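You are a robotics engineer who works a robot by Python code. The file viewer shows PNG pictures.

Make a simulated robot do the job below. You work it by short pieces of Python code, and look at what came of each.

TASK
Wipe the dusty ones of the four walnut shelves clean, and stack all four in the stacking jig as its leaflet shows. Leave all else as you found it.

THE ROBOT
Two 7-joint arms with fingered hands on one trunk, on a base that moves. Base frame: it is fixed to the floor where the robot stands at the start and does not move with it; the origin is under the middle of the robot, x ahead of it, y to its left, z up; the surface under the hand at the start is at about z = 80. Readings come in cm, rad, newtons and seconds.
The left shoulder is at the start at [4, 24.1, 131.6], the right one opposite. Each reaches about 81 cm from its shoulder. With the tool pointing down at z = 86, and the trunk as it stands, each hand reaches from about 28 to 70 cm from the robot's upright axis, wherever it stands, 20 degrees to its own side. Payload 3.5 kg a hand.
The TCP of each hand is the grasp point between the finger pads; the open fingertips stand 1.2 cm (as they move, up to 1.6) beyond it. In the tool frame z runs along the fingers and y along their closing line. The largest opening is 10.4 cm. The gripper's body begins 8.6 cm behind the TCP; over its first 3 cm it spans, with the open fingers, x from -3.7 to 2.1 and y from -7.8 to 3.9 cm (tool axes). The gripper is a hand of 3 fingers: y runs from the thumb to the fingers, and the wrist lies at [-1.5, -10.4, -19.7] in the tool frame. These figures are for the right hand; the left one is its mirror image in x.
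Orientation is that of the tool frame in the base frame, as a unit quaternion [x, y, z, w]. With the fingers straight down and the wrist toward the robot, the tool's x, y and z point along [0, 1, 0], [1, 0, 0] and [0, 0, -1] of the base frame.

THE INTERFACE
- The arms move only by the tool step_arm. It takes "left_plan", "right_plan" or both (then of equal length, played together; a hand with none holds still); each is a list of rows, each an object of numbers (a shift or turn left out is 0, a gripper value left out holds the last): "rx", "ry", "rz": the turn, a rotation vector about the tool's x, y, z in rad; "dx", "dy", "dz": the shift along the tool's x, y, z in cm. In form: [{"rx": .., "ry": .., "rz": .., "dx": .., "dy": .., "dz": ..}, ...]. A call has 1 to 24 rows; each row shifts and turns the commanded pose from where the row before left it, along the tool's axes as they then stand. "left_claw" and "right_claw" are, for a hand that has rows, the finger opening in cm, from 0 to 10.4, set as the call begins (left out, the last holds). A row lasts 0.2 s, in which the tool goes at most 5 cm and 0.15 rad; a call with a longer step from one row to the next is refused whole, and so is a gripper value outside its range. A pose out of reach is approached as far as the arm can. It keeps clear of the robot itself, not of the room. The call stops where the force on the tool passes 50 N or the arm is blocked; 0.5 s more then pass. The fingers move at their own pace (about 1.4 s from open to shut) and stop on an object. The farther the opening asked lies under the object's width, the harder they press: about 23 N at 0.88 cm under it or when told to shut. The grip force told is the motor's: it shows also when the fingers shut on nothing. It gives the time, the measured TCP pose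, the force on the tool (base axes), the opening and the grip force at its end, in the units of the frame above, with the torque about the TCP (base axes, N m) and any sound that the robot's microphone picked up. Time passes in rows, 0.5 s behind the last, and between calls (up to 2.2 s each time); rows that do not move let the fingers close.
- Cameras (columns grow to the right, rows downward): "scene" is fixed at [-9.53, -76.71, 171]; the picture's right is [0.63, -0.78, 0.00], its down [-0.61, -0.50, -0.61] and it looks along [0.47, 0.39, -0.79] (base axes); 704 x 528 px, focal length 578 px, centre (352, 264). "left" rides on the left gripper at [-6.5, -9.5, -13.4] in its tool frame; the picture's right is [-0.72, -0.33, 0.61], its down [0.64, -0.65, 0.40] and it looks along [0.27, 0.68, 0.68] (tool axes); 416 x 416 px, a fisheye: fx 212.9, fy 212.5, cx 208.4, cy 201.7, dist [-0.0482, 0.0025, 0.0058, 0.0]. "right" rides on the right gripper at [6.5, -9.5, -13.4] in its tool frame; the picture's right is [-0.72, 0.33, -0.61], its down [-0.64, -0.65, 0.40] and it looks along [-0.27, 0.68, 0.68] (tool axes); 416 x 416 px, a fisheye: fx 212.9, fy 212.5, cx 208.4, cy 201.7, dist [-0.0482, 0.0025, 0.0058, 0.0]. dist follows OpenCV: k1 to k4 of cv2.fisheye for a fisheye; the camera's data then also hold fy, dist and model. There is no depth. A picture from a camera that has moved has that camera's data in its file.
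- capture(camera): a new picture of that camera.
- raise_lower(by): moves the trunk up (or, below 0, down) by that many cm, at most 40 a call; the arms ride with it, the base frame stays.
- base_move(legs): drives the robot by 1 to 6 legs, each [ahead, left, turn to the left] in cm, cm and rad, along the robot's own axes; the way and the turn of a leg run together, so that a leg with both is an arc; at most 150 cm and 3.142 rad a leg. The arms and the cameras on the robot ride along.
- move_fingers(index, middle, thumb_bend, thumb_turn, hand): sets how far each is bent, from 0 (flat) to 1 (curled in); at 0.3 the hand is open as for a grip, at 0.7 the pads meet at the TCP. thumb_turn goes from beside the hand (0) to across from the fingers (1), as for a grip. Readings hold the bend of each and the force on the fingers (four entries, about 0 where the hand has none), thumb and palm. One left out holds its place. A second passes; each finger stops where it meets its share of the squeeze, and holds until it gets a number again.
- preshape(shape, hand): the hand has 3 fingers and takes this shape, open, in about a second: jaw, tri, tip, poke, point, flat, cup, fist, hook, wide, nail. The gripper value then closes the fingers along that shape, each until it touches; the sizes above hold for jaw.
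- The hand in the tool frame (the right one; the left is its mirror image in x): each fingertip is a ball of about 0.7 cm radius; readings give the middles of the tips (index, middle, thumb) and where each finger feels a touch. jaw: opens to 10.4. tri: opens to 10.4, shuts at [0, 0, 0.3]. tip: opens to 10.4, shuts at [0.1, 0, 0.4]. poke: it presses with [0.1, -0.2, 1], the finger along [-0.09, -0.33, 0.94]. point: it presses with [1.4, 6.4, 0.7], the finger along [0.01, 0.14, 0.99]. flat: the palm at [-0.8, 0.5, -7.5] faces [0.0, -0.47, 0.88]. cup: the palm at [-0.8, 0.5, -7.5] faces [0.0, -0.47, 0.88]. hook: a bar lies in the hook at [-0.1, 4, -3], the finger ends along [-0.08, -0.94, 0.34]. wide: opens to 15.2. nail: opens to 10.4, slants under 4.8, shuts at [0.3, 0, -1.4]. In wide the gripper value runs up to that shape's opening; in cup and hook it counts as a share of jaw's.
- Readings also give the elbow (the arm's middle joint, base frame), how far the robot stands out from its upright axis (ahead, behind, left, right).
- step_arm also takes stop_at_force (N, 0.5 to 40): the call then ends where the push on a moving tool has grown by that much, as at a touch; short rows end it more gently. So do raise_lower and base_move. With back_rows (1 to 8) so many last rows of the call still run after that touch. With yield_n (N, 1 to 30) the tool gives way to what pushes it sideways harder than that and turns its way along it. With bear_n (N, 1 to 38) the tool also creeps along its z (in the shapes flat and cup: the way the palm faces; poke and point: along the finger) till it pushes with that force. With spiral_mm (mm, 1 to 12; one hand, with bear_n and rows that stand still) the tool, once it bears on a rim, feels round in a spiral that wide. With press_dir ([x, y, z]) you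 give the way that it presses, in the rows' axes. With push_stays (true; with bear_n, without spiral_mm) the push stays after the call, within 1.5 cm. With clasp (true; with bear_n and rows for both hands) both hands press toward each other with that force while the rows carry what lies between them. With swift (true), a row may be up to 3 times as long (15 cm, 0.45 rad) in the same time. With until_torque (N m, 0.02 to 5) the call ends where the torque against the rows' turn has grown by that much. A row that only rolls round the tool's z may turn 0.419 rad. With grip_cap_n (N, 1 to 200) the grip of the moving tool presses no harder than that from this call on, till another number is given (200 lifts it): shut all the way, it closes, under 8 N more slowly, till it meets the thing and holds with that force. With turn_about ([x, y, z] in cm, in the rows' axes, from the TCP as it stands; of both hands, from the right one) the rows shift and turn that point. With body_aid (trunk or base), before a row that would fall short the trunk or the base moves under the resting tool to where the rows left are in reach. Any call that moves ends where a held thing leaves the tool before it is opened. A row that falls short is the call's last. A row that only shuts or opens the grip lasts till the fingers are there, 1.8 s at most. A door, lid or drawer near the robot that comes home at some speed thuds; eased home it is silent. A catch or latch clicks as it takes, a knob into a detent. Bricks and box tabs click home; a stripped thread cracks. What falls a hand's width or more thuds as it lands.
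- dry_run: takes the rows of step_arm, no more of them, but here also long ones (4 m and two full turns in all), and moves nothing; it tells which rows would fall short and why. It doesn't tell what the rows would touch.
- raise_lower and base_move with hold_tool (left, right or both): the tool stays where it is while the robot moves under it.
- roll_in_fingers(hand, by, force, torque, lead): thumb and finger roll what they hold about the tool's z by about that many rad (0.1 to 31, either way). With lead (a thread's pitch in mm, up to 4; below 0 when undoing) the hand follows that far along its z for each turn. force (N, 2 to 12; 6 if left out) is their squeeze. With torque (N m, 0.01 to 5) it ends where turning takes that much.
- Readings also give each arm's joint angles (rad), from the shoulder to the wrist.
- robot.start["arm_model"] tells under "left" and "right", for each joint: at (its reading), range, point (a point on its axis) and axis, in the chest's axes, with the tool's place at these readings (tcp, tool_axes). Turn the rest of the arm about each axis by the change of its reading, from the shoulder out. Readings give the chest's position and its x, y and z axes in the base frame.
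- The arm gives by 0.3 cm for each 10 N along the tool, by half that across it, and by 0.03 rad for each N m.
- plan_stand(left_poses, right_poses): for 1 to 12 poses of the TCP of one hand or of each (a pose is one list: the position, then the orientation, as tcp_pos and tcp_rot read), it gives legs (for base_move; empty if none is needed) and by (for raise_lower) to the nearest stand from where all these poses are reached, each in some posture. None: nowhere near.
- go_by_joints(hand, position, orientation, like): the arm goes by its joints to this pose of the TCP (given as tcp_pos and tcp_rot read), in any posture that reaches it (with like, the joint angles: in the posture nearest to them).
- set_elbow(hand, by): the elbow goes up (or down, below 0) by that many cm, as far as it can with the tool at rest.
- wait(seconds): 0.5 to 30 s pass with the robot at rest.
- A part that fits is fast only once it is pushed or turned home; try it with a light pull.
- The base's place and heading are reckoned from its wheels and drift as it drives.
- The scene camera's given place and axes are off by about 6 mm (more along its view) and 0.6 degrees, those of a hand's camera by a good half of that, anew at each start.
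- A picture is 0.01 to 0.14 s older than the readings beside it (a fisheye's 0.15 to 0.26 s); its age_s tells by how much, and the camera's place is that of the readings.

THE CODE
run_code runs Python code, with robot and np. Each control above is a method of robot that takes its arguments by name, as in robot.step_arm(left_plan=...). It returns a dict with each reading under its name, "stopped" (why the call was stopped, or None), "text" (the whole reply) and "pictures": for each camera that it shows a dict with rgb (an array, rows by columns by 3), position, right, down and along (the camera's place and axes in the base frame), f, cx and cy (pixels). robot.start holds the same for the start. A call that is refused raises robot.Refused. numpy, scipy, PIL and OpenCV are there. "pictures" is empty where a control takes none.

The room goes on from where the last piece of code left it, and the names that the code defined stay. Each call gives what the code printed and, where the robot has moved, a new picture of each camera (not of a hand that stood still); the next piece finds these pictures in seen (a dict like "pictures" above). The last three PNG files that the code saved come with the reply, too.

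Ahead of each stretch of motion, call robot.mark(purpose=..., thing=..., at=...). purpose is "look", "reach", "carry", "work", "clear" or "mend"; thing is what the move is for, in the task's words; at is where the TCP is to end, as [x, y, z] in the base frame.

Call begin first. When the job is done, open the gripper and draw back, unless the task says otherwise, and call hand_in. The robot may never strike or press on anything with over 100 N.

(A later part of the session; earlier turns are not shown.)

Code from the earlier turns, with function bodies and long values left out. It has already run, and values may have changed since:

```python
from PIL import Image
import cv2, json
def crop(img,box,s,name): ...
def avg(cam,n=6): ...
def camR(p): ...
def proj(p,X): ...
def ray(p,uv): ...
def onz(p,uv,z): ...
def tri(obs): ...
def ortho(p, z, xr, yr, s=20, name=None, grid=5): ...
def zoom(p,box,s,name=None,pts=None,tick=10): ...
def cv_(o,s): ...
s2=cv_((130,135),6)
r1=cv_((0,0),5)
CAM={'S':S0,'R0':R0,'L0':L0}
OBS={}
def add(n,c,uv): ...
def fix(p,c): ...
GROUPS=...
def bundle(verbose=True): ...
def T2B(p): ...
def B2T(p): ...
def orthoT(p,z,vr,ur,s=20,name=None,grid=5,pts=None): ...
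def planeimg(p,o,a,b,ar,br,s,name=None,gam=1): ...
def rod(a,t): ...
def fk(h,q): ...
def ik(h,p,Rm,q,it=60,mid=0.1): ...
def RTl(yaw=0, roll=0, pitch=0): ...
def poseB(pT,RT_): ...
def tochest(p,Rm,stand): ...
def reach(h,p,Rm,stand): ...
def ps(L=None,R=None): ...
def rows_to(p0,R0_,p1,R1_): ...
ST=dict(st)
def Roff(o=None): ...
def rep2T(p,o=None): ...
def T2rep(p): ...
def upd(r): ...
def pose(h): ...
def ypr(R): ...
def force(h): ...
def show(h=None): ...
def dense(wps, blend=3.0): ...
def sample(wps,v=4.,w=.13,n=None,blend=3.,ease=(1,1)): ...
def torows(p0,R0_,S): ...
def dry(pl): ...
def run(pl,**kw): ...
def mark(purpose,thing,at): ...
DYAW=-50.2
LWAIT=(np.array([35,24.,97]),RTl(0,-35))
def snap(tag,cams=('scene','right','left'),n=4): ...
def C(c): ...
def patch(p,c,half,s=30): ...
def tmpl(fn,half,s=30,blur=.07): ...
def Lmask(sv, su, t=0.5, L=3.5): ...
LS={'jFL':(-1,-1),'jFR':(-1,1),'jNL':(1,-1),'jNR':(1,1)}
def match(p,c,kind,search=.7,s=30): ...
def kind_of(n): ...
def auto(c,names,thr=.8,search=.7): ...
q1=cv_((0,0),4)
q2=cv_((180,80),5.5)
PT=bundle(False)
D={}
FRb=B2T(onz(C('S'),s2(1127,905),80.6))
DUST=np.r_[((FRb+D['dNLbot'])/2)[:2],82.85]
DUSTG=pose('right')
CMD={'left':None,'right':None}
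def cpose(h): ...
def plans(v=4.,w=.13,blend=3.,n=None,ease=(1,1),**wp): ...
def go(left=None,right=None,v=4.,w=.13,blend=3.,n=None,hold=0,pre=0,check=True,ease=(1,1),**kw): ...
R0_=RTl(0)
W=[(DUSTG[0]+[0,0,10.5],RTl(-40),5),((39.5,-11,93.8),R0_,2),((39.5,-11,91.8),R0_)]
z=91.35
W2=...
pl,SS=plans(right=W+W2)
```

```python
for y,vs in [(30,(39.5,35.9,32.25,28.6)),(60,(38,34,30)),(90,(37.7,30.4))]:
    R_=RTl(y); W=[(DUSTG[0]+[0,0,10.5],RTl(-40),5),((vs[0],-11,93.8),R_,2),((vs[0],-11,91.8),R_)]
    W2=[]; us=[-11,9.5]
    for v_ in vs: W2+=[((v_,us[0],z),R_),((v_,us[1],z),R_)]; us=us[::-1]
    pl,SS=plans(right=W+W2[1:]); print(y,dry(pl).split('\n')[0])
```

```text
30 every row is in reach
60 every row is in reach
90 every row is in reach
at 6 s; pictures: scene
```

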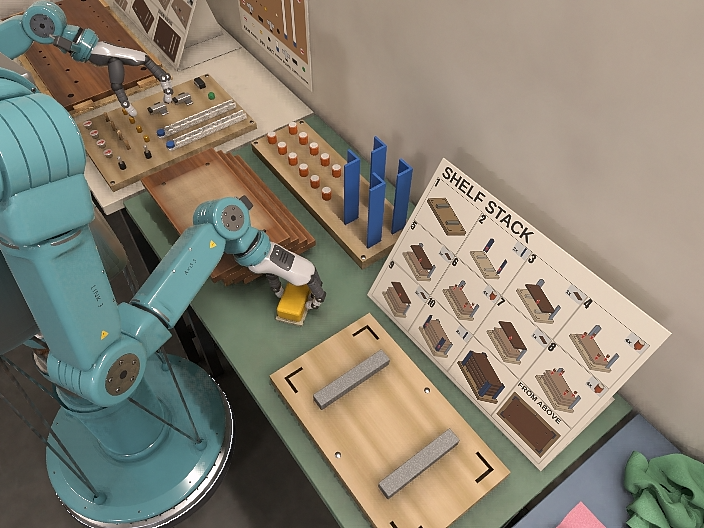

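```python
R90=RTl(90)
mark('carry','duster',(37.7,-13,91.4))
go(right=[(DUSTG[0]+[0,0,11],RTl(-22),5),((37.7,-13,93.8),RTl(86),2),((37.7,-13,91.8),R90)],w=.145)
show('right')
mark('work','dusty shelf',(37.7,11.5,91.4))
go(right=[((37.7,-7,91.8),R90)],v=2,pre=3,bear_n=5)
show('right'); print(ST['text'])
```

```text
right [ 37.79 -12.95  91.71] ypr [90.1  0.2  0.1] F [-0.1 -0.2  0.2] Tq [-0.01, -0.04, 0.0] open 3.19 grip 23.0 ff [11.7, 6.9, 0.0, 0.1, 19.0, 0.0]
    q [0.223, 0.991, -0.571, 2.025, 1.333, -1.03, -0.757] elbow [ 21.4 -44.4 114.7]
    stopped: None t 10.0 ['right_touch: [[0.56, 1.82, 0.25], [-1.07, 1.82, 0.34], [0.0, -1.72, 0.26]]']
right [37.81 -7.3  91.88] ypr [90.   0.3 -0.2] F [-0.4 -1.6  4.7] Tq [0.02, -0.01, -0.05] open 3.21 grip 22.7 ff [12.2, 6.2, 0.0, 0.1, 20.7, 0.0]
    q [0.335, 0.82, -0.667, 2.014, 1.169, -1.114, -0.611] elbow [ 23.  -40.3 111.4]
    stopped: None t 11.9 ['right_touch: [[0.66, 1.67, 0.28], [-1.07, 1.72, 0.35], [0.07, -1.95, 0.27]]']
clock: 11.9
left_tcp_pos: [39.91, 14.57, 97.03]
left_tcp_rot: [0.753, 0.585, -0.239, 0.186]
left_ft_force: [0.4, 0.4, 0.1]
left_wrist_torque: [0.0, 0.02, 0.01]
left_opening: 6.0
left_finger_force: 0.1
left_shape: jaw
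left_bend: [0.47, 0.47, 0.47, 1.0]
left_finger forces: [0.1, 0.1, 0.0, 0.1, 0.0, 0.1]
left_fingertips: [[-0.61, 3.64, 0.4], [1.13, 3.66, 0.44], [0.05, -3.82, 0.29]]
left_joint angles: [0.113, 0.63, -0.284, 2.046, 0.988, -1.049, 0.426]
left_elbow: [8.2, 41.53, 106.91]
right_tcp_pos: [34.75, -16.6, 91.88]
right_tcp_rot: [0.127, 0.992, -0.001, -0.003]
right_ft_force: [-0.8, -1.4, 4.7]
right_wrist_torque: [0.02, -0.01, -0.05]
right_opening: 3.21
right_finger_force: 22.7
right_shape: jaw
right_bend: [0.6, 0.6, 0.56, 1.0]
right_finger forces: [12.2, 6.2, 0.0, 0.1, 20.7, 0.0]
right_fingertips: [[0.53, 2.16, 0.26], [-1.12, 2.02, 0.31], [0.08, -2.45, 0.17]]
right_touch: [[0.66, 1.67, 0.28], [-1.07, 1.72, 0.35], [0.07, -1.95, 0.27]]
right_joint angles: [0.335, 0.82, -0.667, 2.014, 1.169, -1.114, -0.611]
right_elbow: [12.11, -44.84, 111.38]
right joints allow a turn about the tool's z of: [2.269, -3.142]
trunk travel left (down, up): [-41.1, 34.3]
robot x, y, heading: [0.14, 0.25, -0.001]
stands out: [47.4, 24.0, 48.6, 52.6]
chest position: [2.03, 0.05, 131.63]
chest axes: [[0.9984, 0.0, -0.0559], [0.0, 1.0, 0.0], [0.0559, 0.0, 0.9984]]
at 12 s; pictures: scene, right
```

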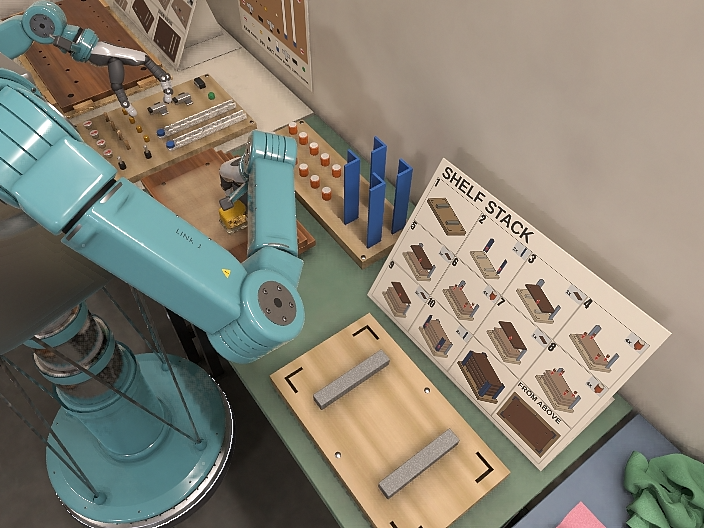

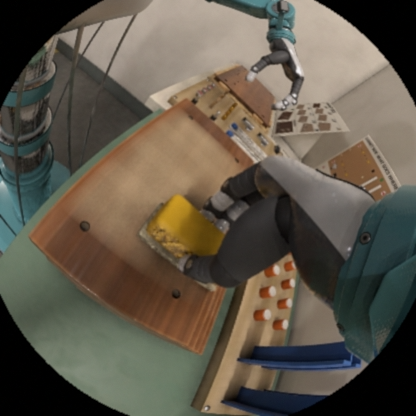

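```python
snap(3)
Image.fromarray(np.vstack([orthoT(C('R3'),89.12,(23,46),(-19,17),25,grid=5),orthoT(C('L3'),89.12,(23,46),(-19,17),25,grid=5)])).save('o1.png')
zoom(CAM['R3'],(20,100,280,370),4.5,'r1.png')
auto('R3',['hFL','hNL','hFR','hNR']+['N%d'%i for i in range(6)]); auto('L3',['hFL','hNL','hFR','hNR'])
```

```text
R3 hFL(-0.20 0.40 s0.92) hFR(-0.18 0.37 s0.90) hNR(-0.29 0.31 s0.81) N3(-0.26 0.25 s0.81) N4(-0.26 0.28 s0.85) N5(-0.24 0.29 s0.84)
L3 hFL(0.01 0.08 s0.93) hNL(0.04 0.05 s0.94) hNR(0.01 0.06 s0.89)
at 12 s; pictures: o1.png, r1.png
```

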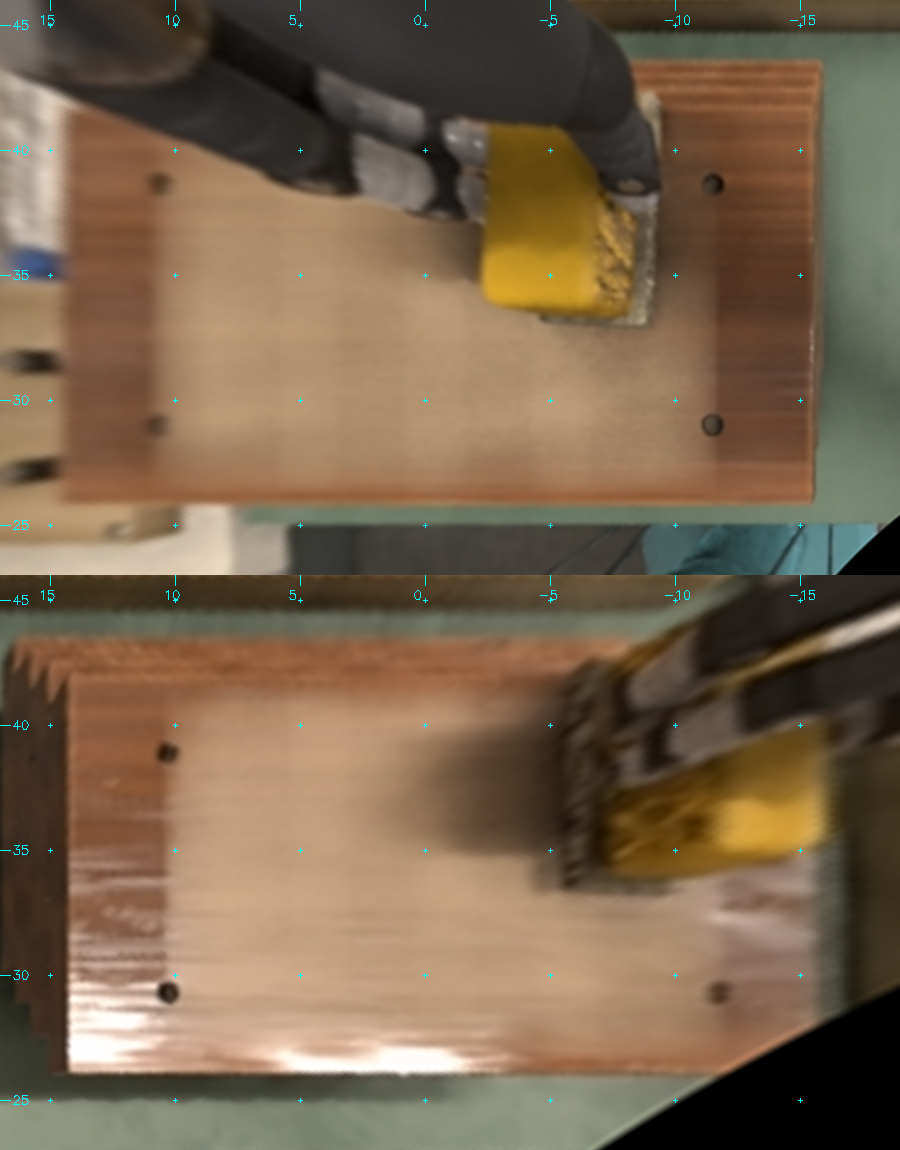

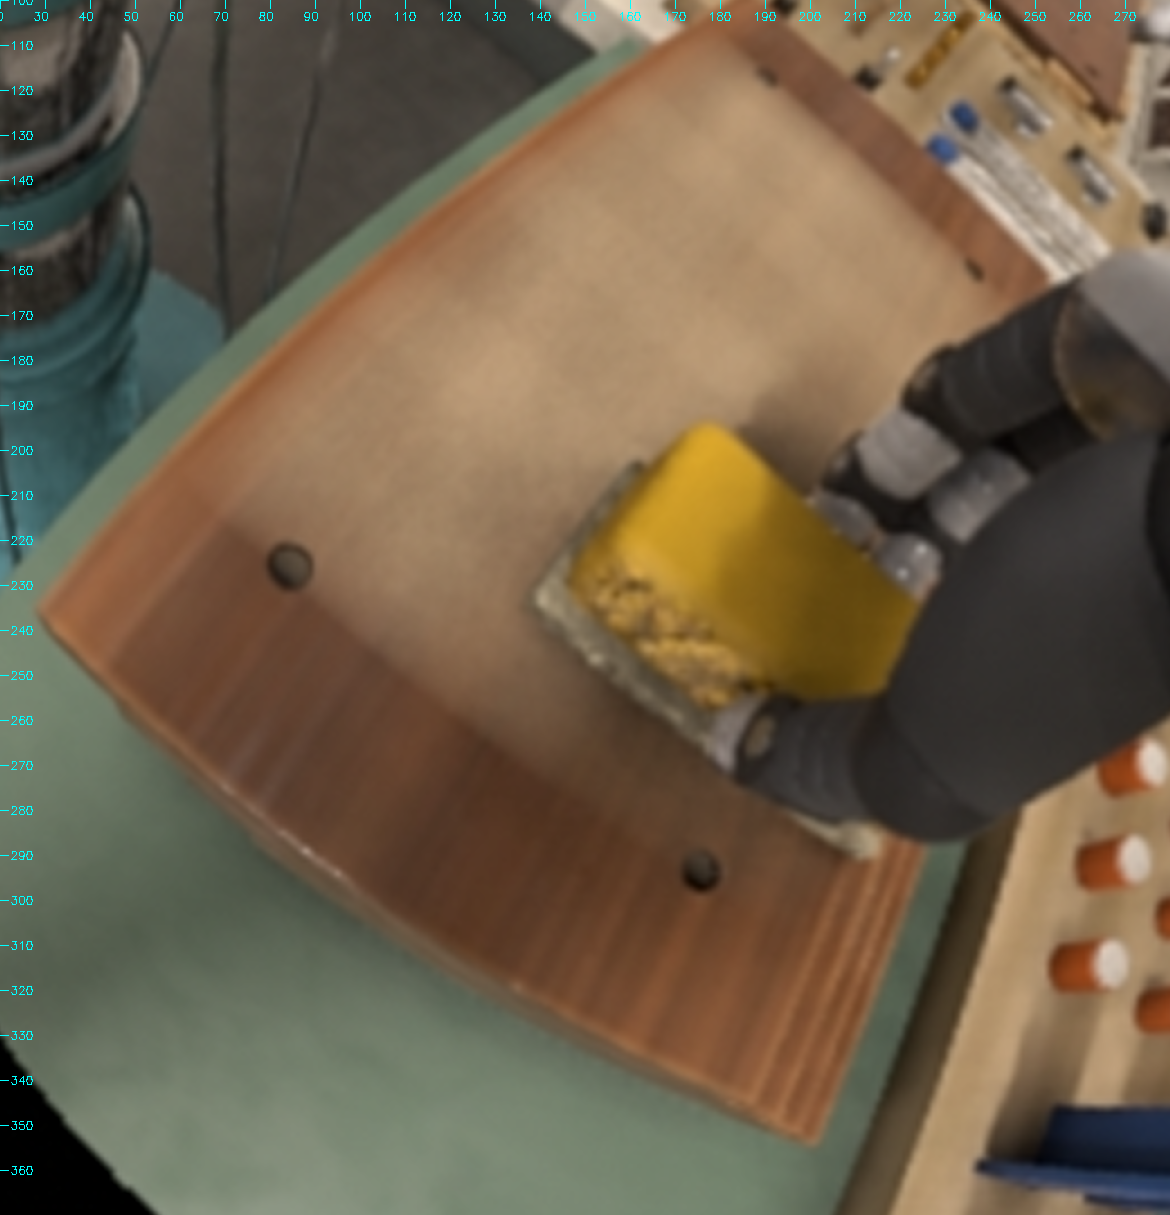

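```python
a=zoom(CAM['L3'],(345,150,405,215),11); b=zoom(CAM['S3'],(205,175,265,240),11)
Image.fromarray(np.hstack([a,b])).save('l1.png')
Image.fromarray(np.hstack([zoom(CAM['R2'],(130,170,260,310),5.3),zoom(CAM['R3'],(130,170,260,310),5.3)])).save('r1.png')
a=planeimg(C('R3'),(33.3,0,0),(0,1,0),(0,0,1),(-13,-1),(87,95),60); b=planeimg(C('L3'),(33.3,0,0),(0,1,0),(0,0,1),(-13,-1),(87,95),60);c=planeimg(C('S3'),(33.3,0,0),(0,1,0),(0,0,1),(-13,-1),(87,95),60)
Image.fromarray(np.vstack([a,b,c])).save('side.png')
```

```text
at 12 s; pictures: l1.png, r1.png, side.png
```

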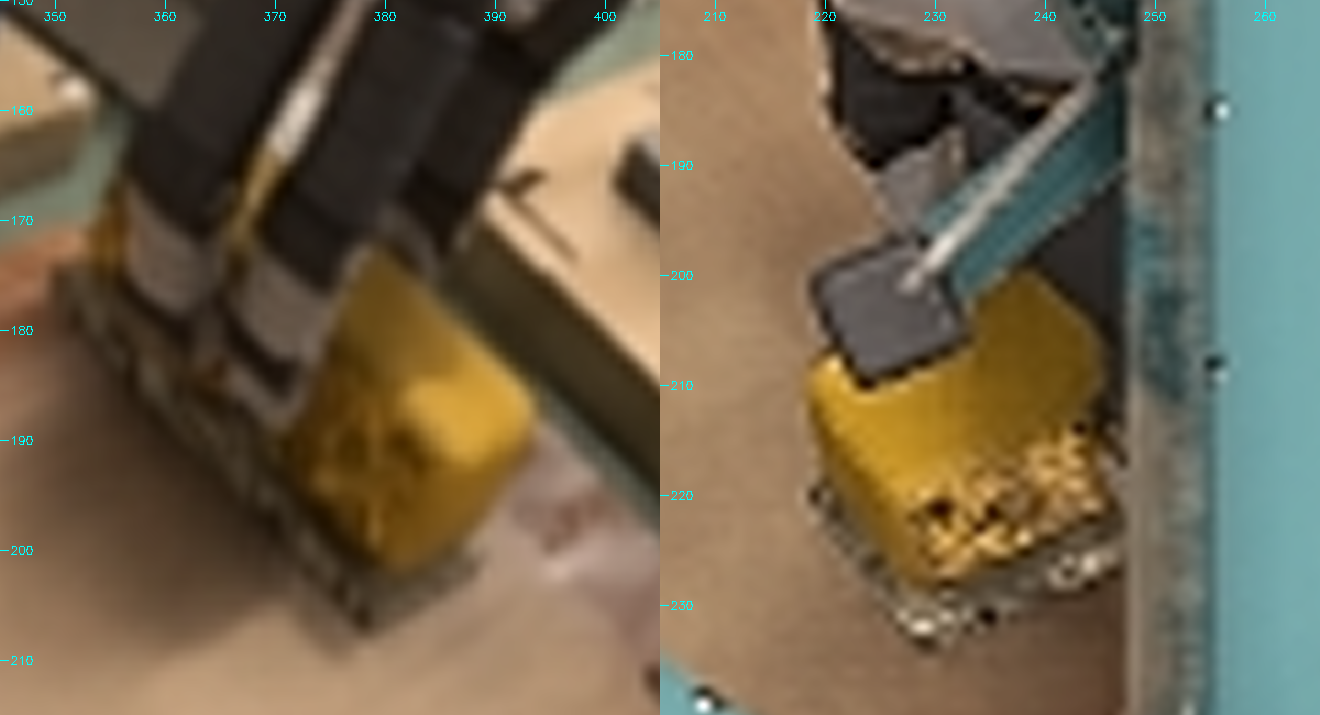

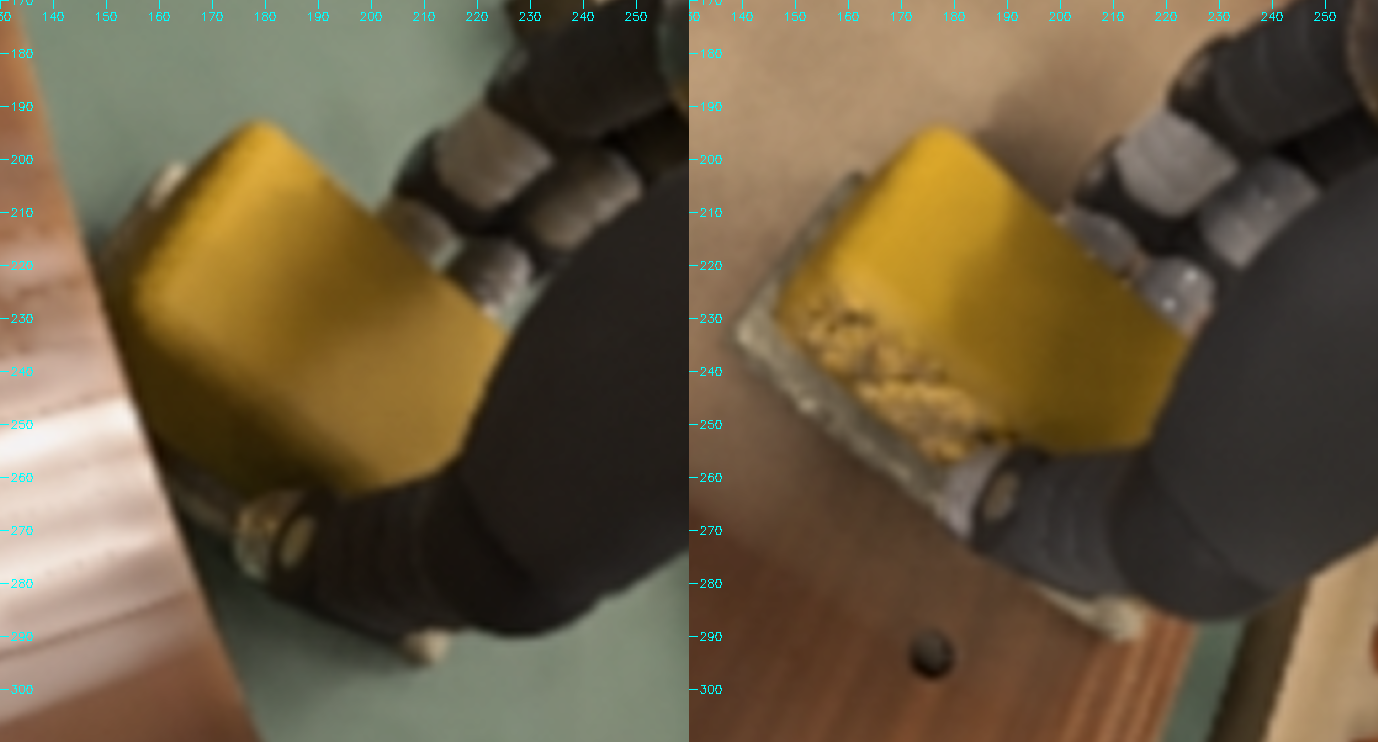

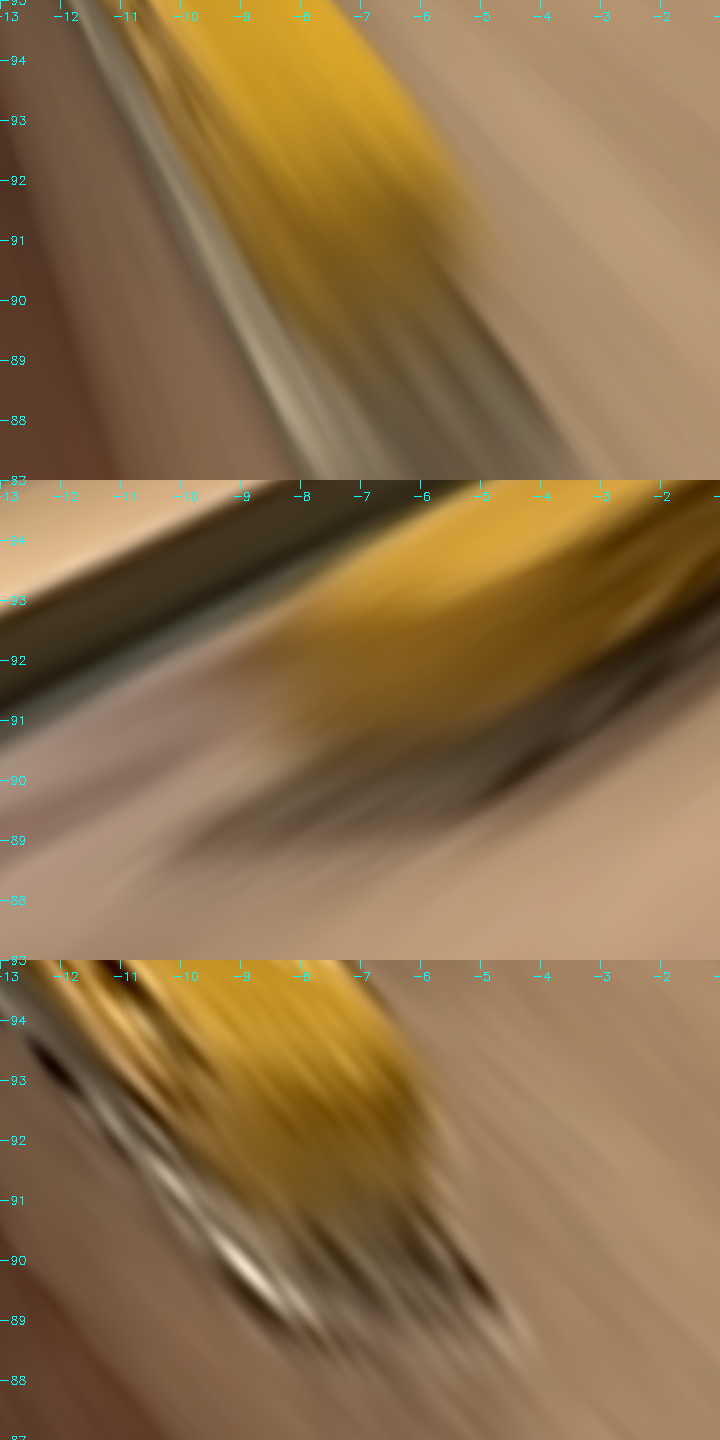

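```python
z=pose('right')[0][2]
go(right=[((37.7,11.8,z),R90,1),((30.3,11.8,z),R90,1),((30.3,-13.3,z),R90)],v=3,pre=1,bear_n=8)
show('right'); print(ST['right_fingertips'])
snap(4)
Image.fromarray(np.vstack([orthoT(C('R4'),89.12,(23,46),(-19,17),25,grid=5),orthoT(C('L4'),89.12,(23,46),(-19,17),25,grid=5)])).save('o1.png')
auto('L4',['hFL','hNL','hFR','hNR'])
```

```text
right [ 30.28 -12.84  91.81] ypr [90.  -0.   0.6] F [-0.6  2.5  7.3] Tq [0.02, -0.04, 0.03] open 3.21 grip 23.2 ff [14.0, 7.8, 0.0, 0.1, 18.7, 0.0]
    q [0.103, 1.169, -0.705, 2.271, 1.164, -0.801, -0.546] elbow [ 19.6 -47.8 118.2]
    stopped: None t 16.4 ['right_touch: [[0.63, 1.91, 0.25], [-1.13, 1.78, 0.38], [-0.06, -1.78, 0.14]]']
[[0.63, 2.32, 0.24], [-1.08, 2.27, 0.34], [0.01, -2.15, 0.16]]
L4 hFL(-0.05 0.06 s0.96) hNL(-0.01 0.05 s0.94) hFR(0.03 0.29 s0.92)
at 16 s; pictures: scene, right, o1.png
```

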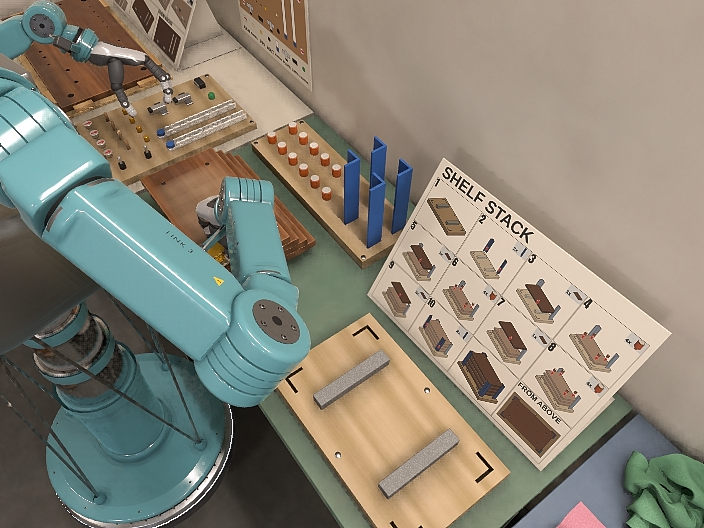

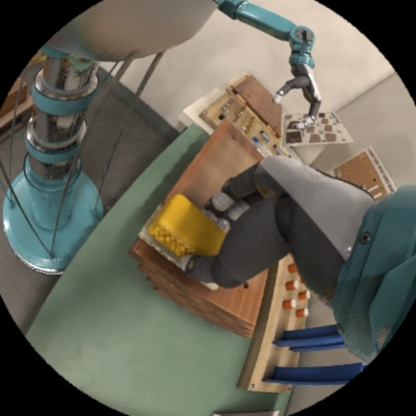

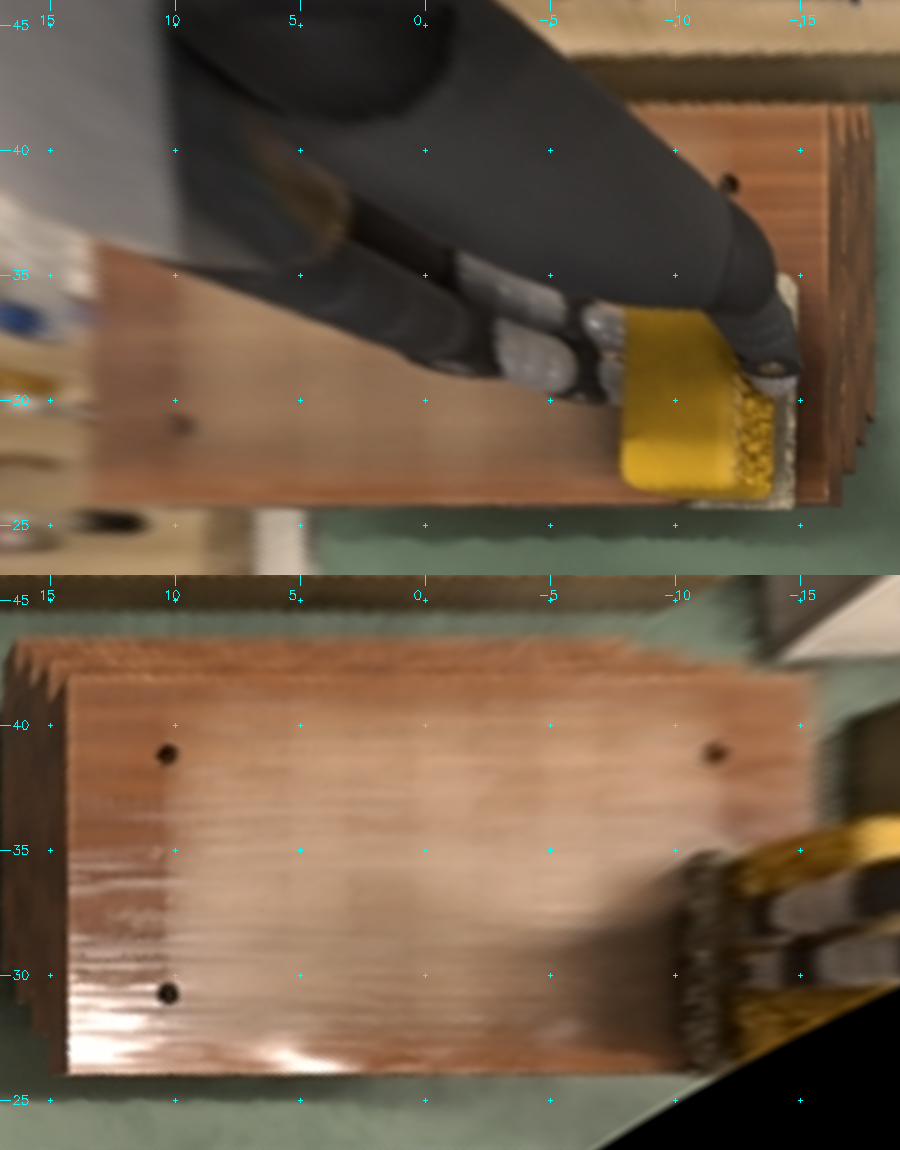

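```python
def lap(v0,z,N=9,laps=1,uR=-13.3,uL=11.8):
    # v0 = near edge of shelf; starts and ends at near right
    a,b=v0+4.2,v0+11.6
    W=[((b,uR,z),R90,1.2),((b,uL,z),R90,1.2),((a,uL,z),R90,1.2),((a,uR,z),R90,1.2)]*laps
    return go(right=W,v=4,bear_n=N)
lap(26.1,pose('right')[0][2])
show('right')
snap(5)
Image.fromarray(np.vstack([orthoT(C(c),89.12,(23,46),(-19,17),18,grid=5) for c in ('L1','L4','L5')])).save('o1.png')
Image.fromarray(np.vstack([orthoT(C(c),89.12,(23,46),(-19,17),18,grid=5) for c in ('S','S4','S5')])).save('o2.png')
for c in ('R4','R5'):
    print(c,CAM[c]['position'],[ (match(C(c),B2T(PT[n]),'top',1.2)[0]-B2T(PT[n])).round(2) for n in ('N4','N5')])
```

```text
right [ 30.33 -13.24  91.63] ypr [89.9 -0.1  0.1] F [-0.2  2.3  6. ] Tq [0.07, -0.03, -0.01] open 3.16 grip 23.6 ff [13.6, 8.0, 0.0, 0.0, 18.6, 0.0]
    q [0.192, 1.216, -0.815, 2.269, 1.171, -0.752, -0.525] elbow [ 20.1 -48.  119.5]
    stopped: None t 20.4 ['right_touch: [[0.57, 1.92, 0.31], [-1.15, 1.85, 0.26], [0.0, -1.84, 0.23]]']
R4 [ 17.28 -27.67 104.91] [array([-0.3 , -0.48,  0.  ]), array([-0.33, -0.43,  0.  ])]
R5 [ 17.21 -28.12 105.06] [array([ 0.02, -0.84,  0.  ]), array([-0.01, -0.84,  0.  ])]
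at 20 s; pictures: scene, right, o1.png, o2.png
```

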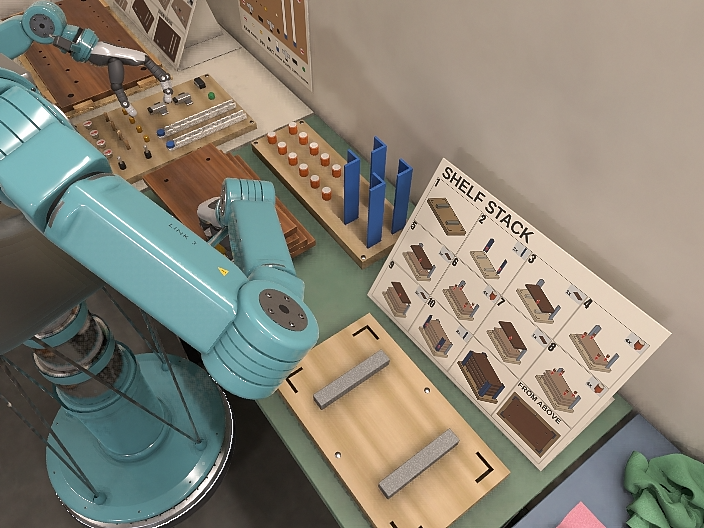

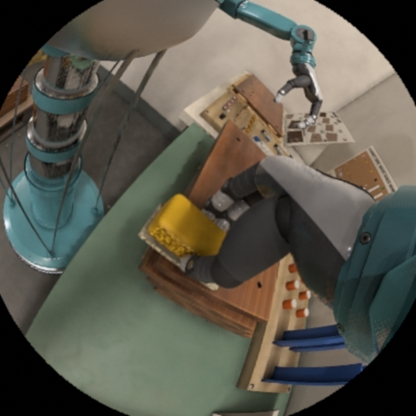

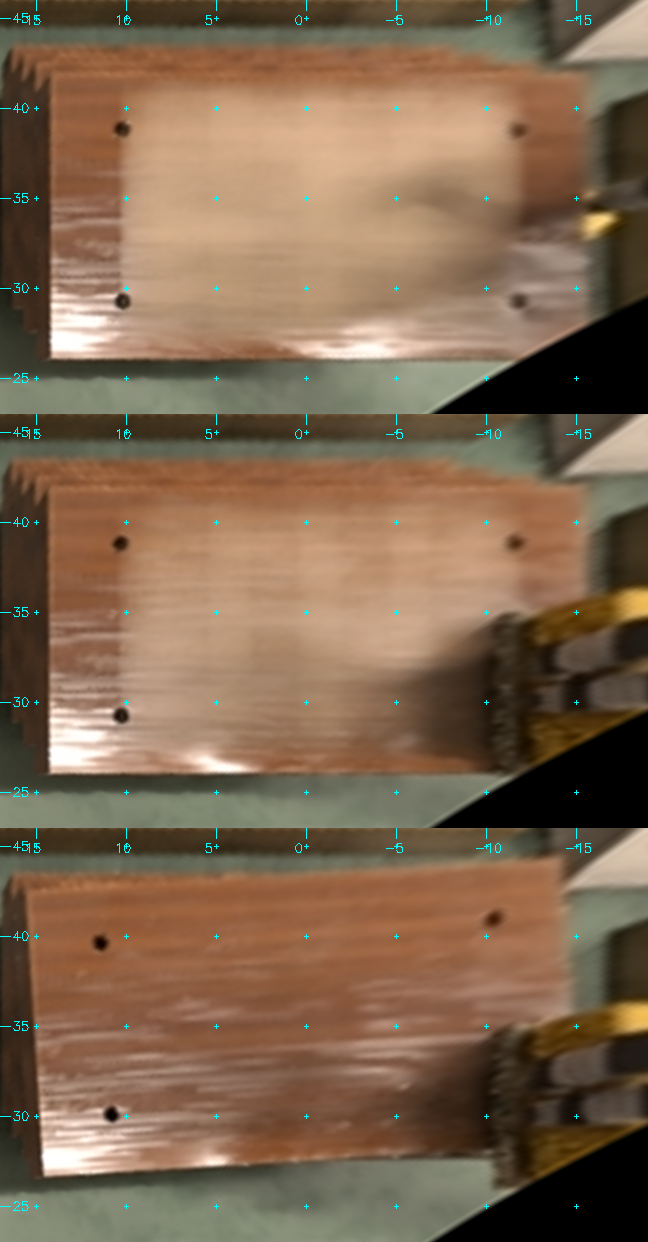

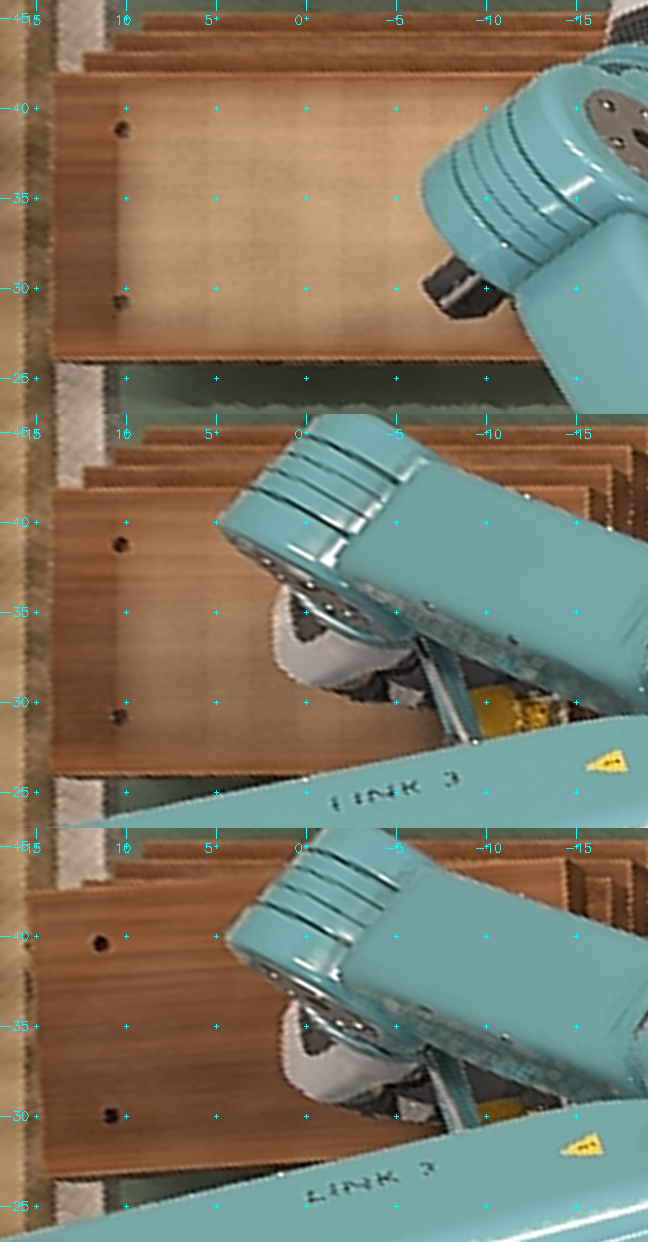

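```python
r=robot.capture(camera='right'); print({k:v for k,v in r.items() if k!='pictures'}); print(r['pictures']['right']['position'],r['pictures']['right']['age_s'])
snap(6)
for c in ('R5','R6'):
    print(c,CAM[c]['position'],CAM[c]['along'],[ (match(C(c),B2T(PT[n]),'top',1.2)[0]-B2T(PT[n])).round(2) for n in ('N4','N5')])
Image.fromarray(np.vstack([orthoT(C(c),89.12,(24,47),(-18,17),28,grid=0) for c in ('L6','R6')])).save('o1.png')
```

```text
{'stopped': None, 'text': 'taken', 'taken': ''}
[ 17.21 -28.12 105.06] 0.216
R5 [ 17.21 -28.12 105.06] [ 0.434   0.5946 -0.6768] [array([ 0.02, -0.84,  0.  ]), array([-0.01, -0.84,  0.  ])]
R6 [ 17.21 -28.12 105.06] [ 0.434   0.5946 -0.6768] [array([ 0.02, -0.83,  0.  ]), array([-0.  , -0.84,  0.  ])]
at 20 s; pictures: o1.png
```

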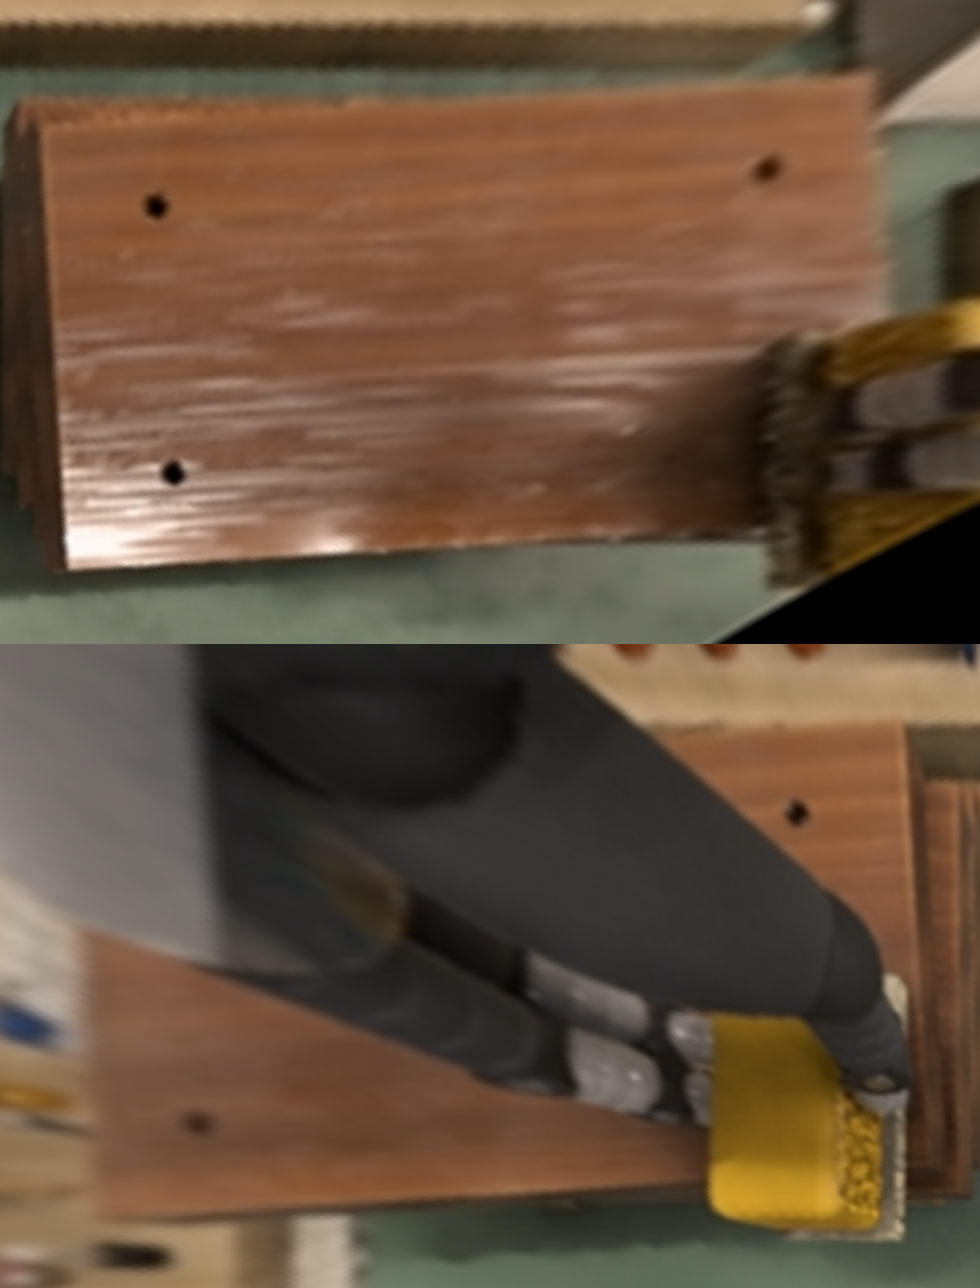

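```python
for n in OBS:
    for c in ('R3','L4'): OBS[n].pop(c,None)
def dustview(p,z,vr,ur,s=25):
    o=orthoT(p,z,vr,ur,s,grid=0).astype(np.float32); o=cv2.GaussianBlur(o,(0,0),3)
    q=o[...,2]/(o[...,0]+1); m=np.clip((q-.33)/(.68-.33),0,1)
    return cv2.applyColorMap((m*255).astype(np.uint8),cv2.COLORMAP_TURBO)[...,::-1]
S5b=avg('scene',12); CAM['S5']['rgb']=S5b['rgb']
Image.fromarray(np.vstack([np.hstack([dustview(C(c),89.12,(24,47),(-18,17),20) for c in cs]) for cs in (('S4','S5'),('L4','L6'),('R4','R6'))])).save('o1.png')
```

```text
at 20 s; pictures: o1.png
```

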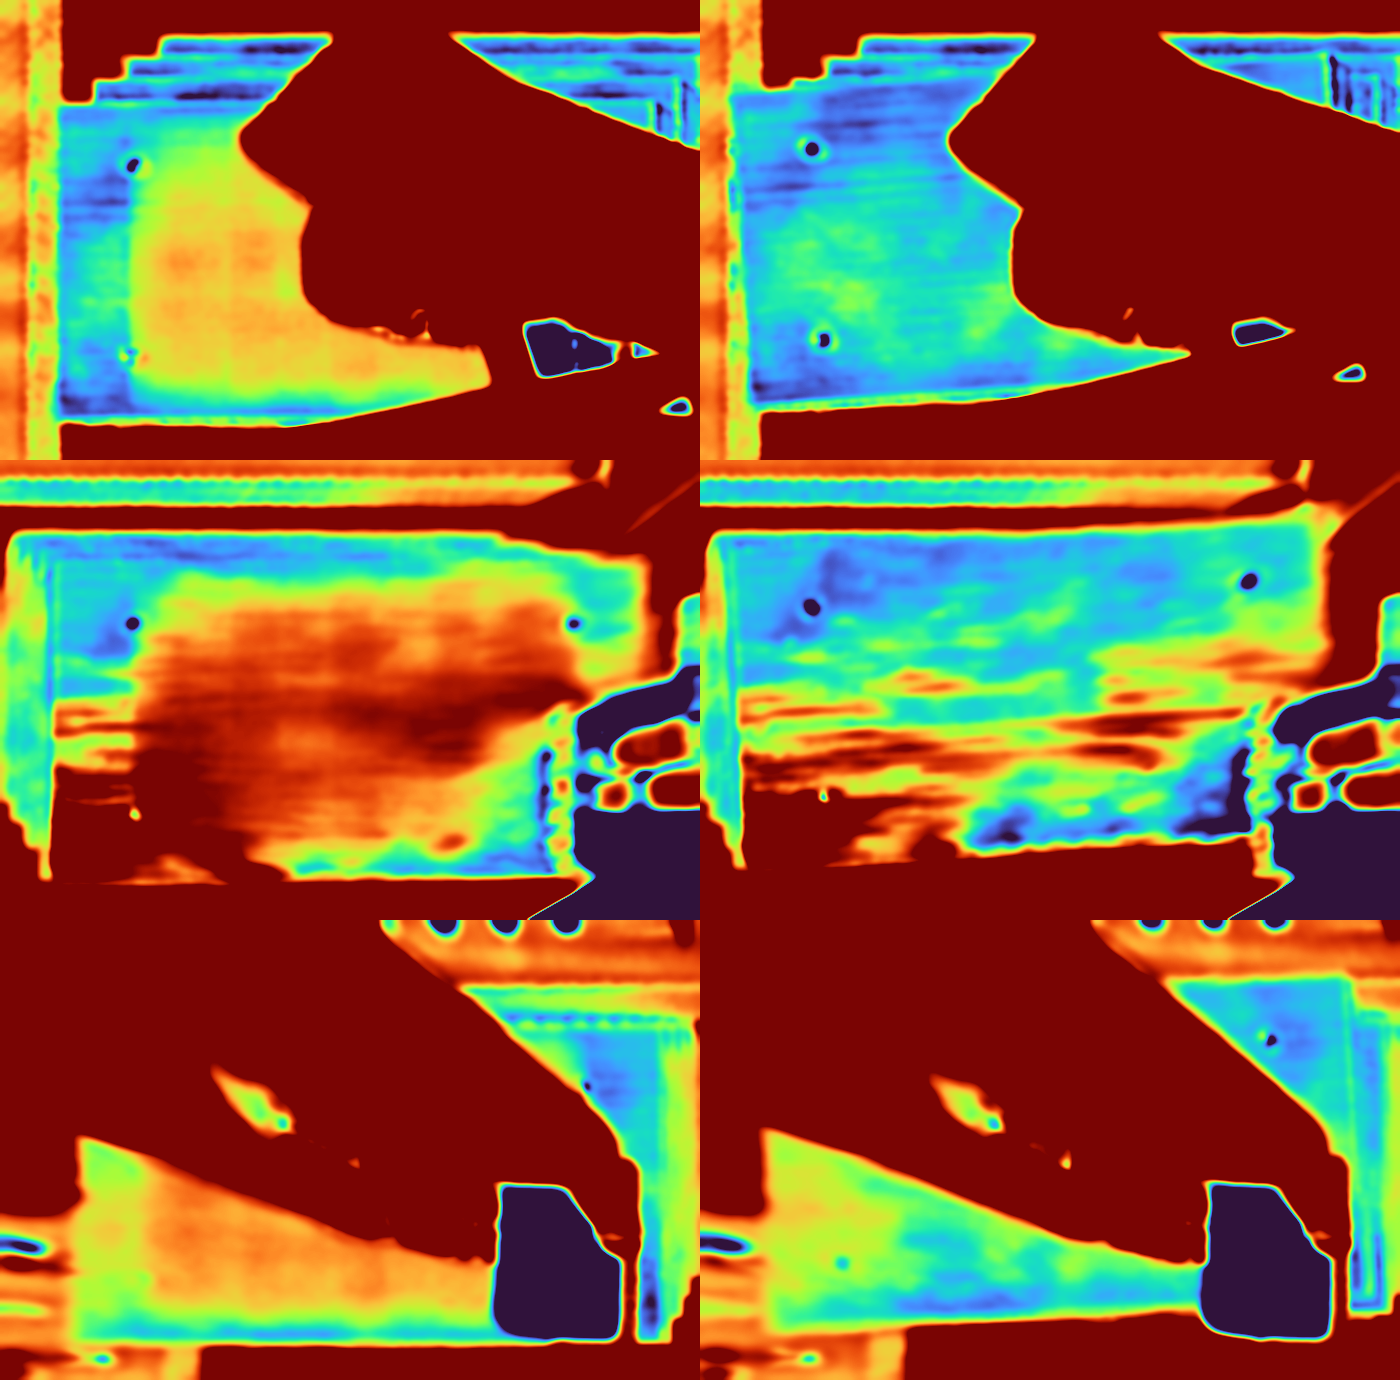

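```python
mark('carry','duster',DUSTG[0])
p=pose('right')[0]
go(right=[(p+[0,0,2.5],RTl(85),1.5),((37.75,-23.66,94),RTl(5),4),(DUSTG[0]+[0,0,1.3],DUSTG[1])],w=.145,hold=1)
show('right'); snap(7)
Image.fromarray(np.vstack([np.hstack([orthoT(C(c),89.12,(24,47),(-18,17),20,grid=0),dustview(C(c),89.12,(24,47),(-18,17),20)]) for c in ('S7','L7','R7')])).save('o1.png')
```

```text
right [ 37.7  -23.95  83.88] ypr [-50.6  -0.3   0.9] F [ 0.3 -0.1 -0.6] Tq [0.0, 0.02, 0.01] open 3.12 grip 23.1 ff [11.9, 6.7, 0.0, 0.0, 18.6, 0.0]
    q [-0.136, 0.567, -0.471, 2.058, -0.26, -1.714, 1.709] elbow [ 11.3 -37.6 105.4]
    stopped: None t 24.6 ['right_touch: [[0.57, 1.8, 0.27], [-1.19, 1.79, 0.32], [-0.07, -1.81, 0.09]]']
at 25 s; pictures: scene, right, o1.png
```

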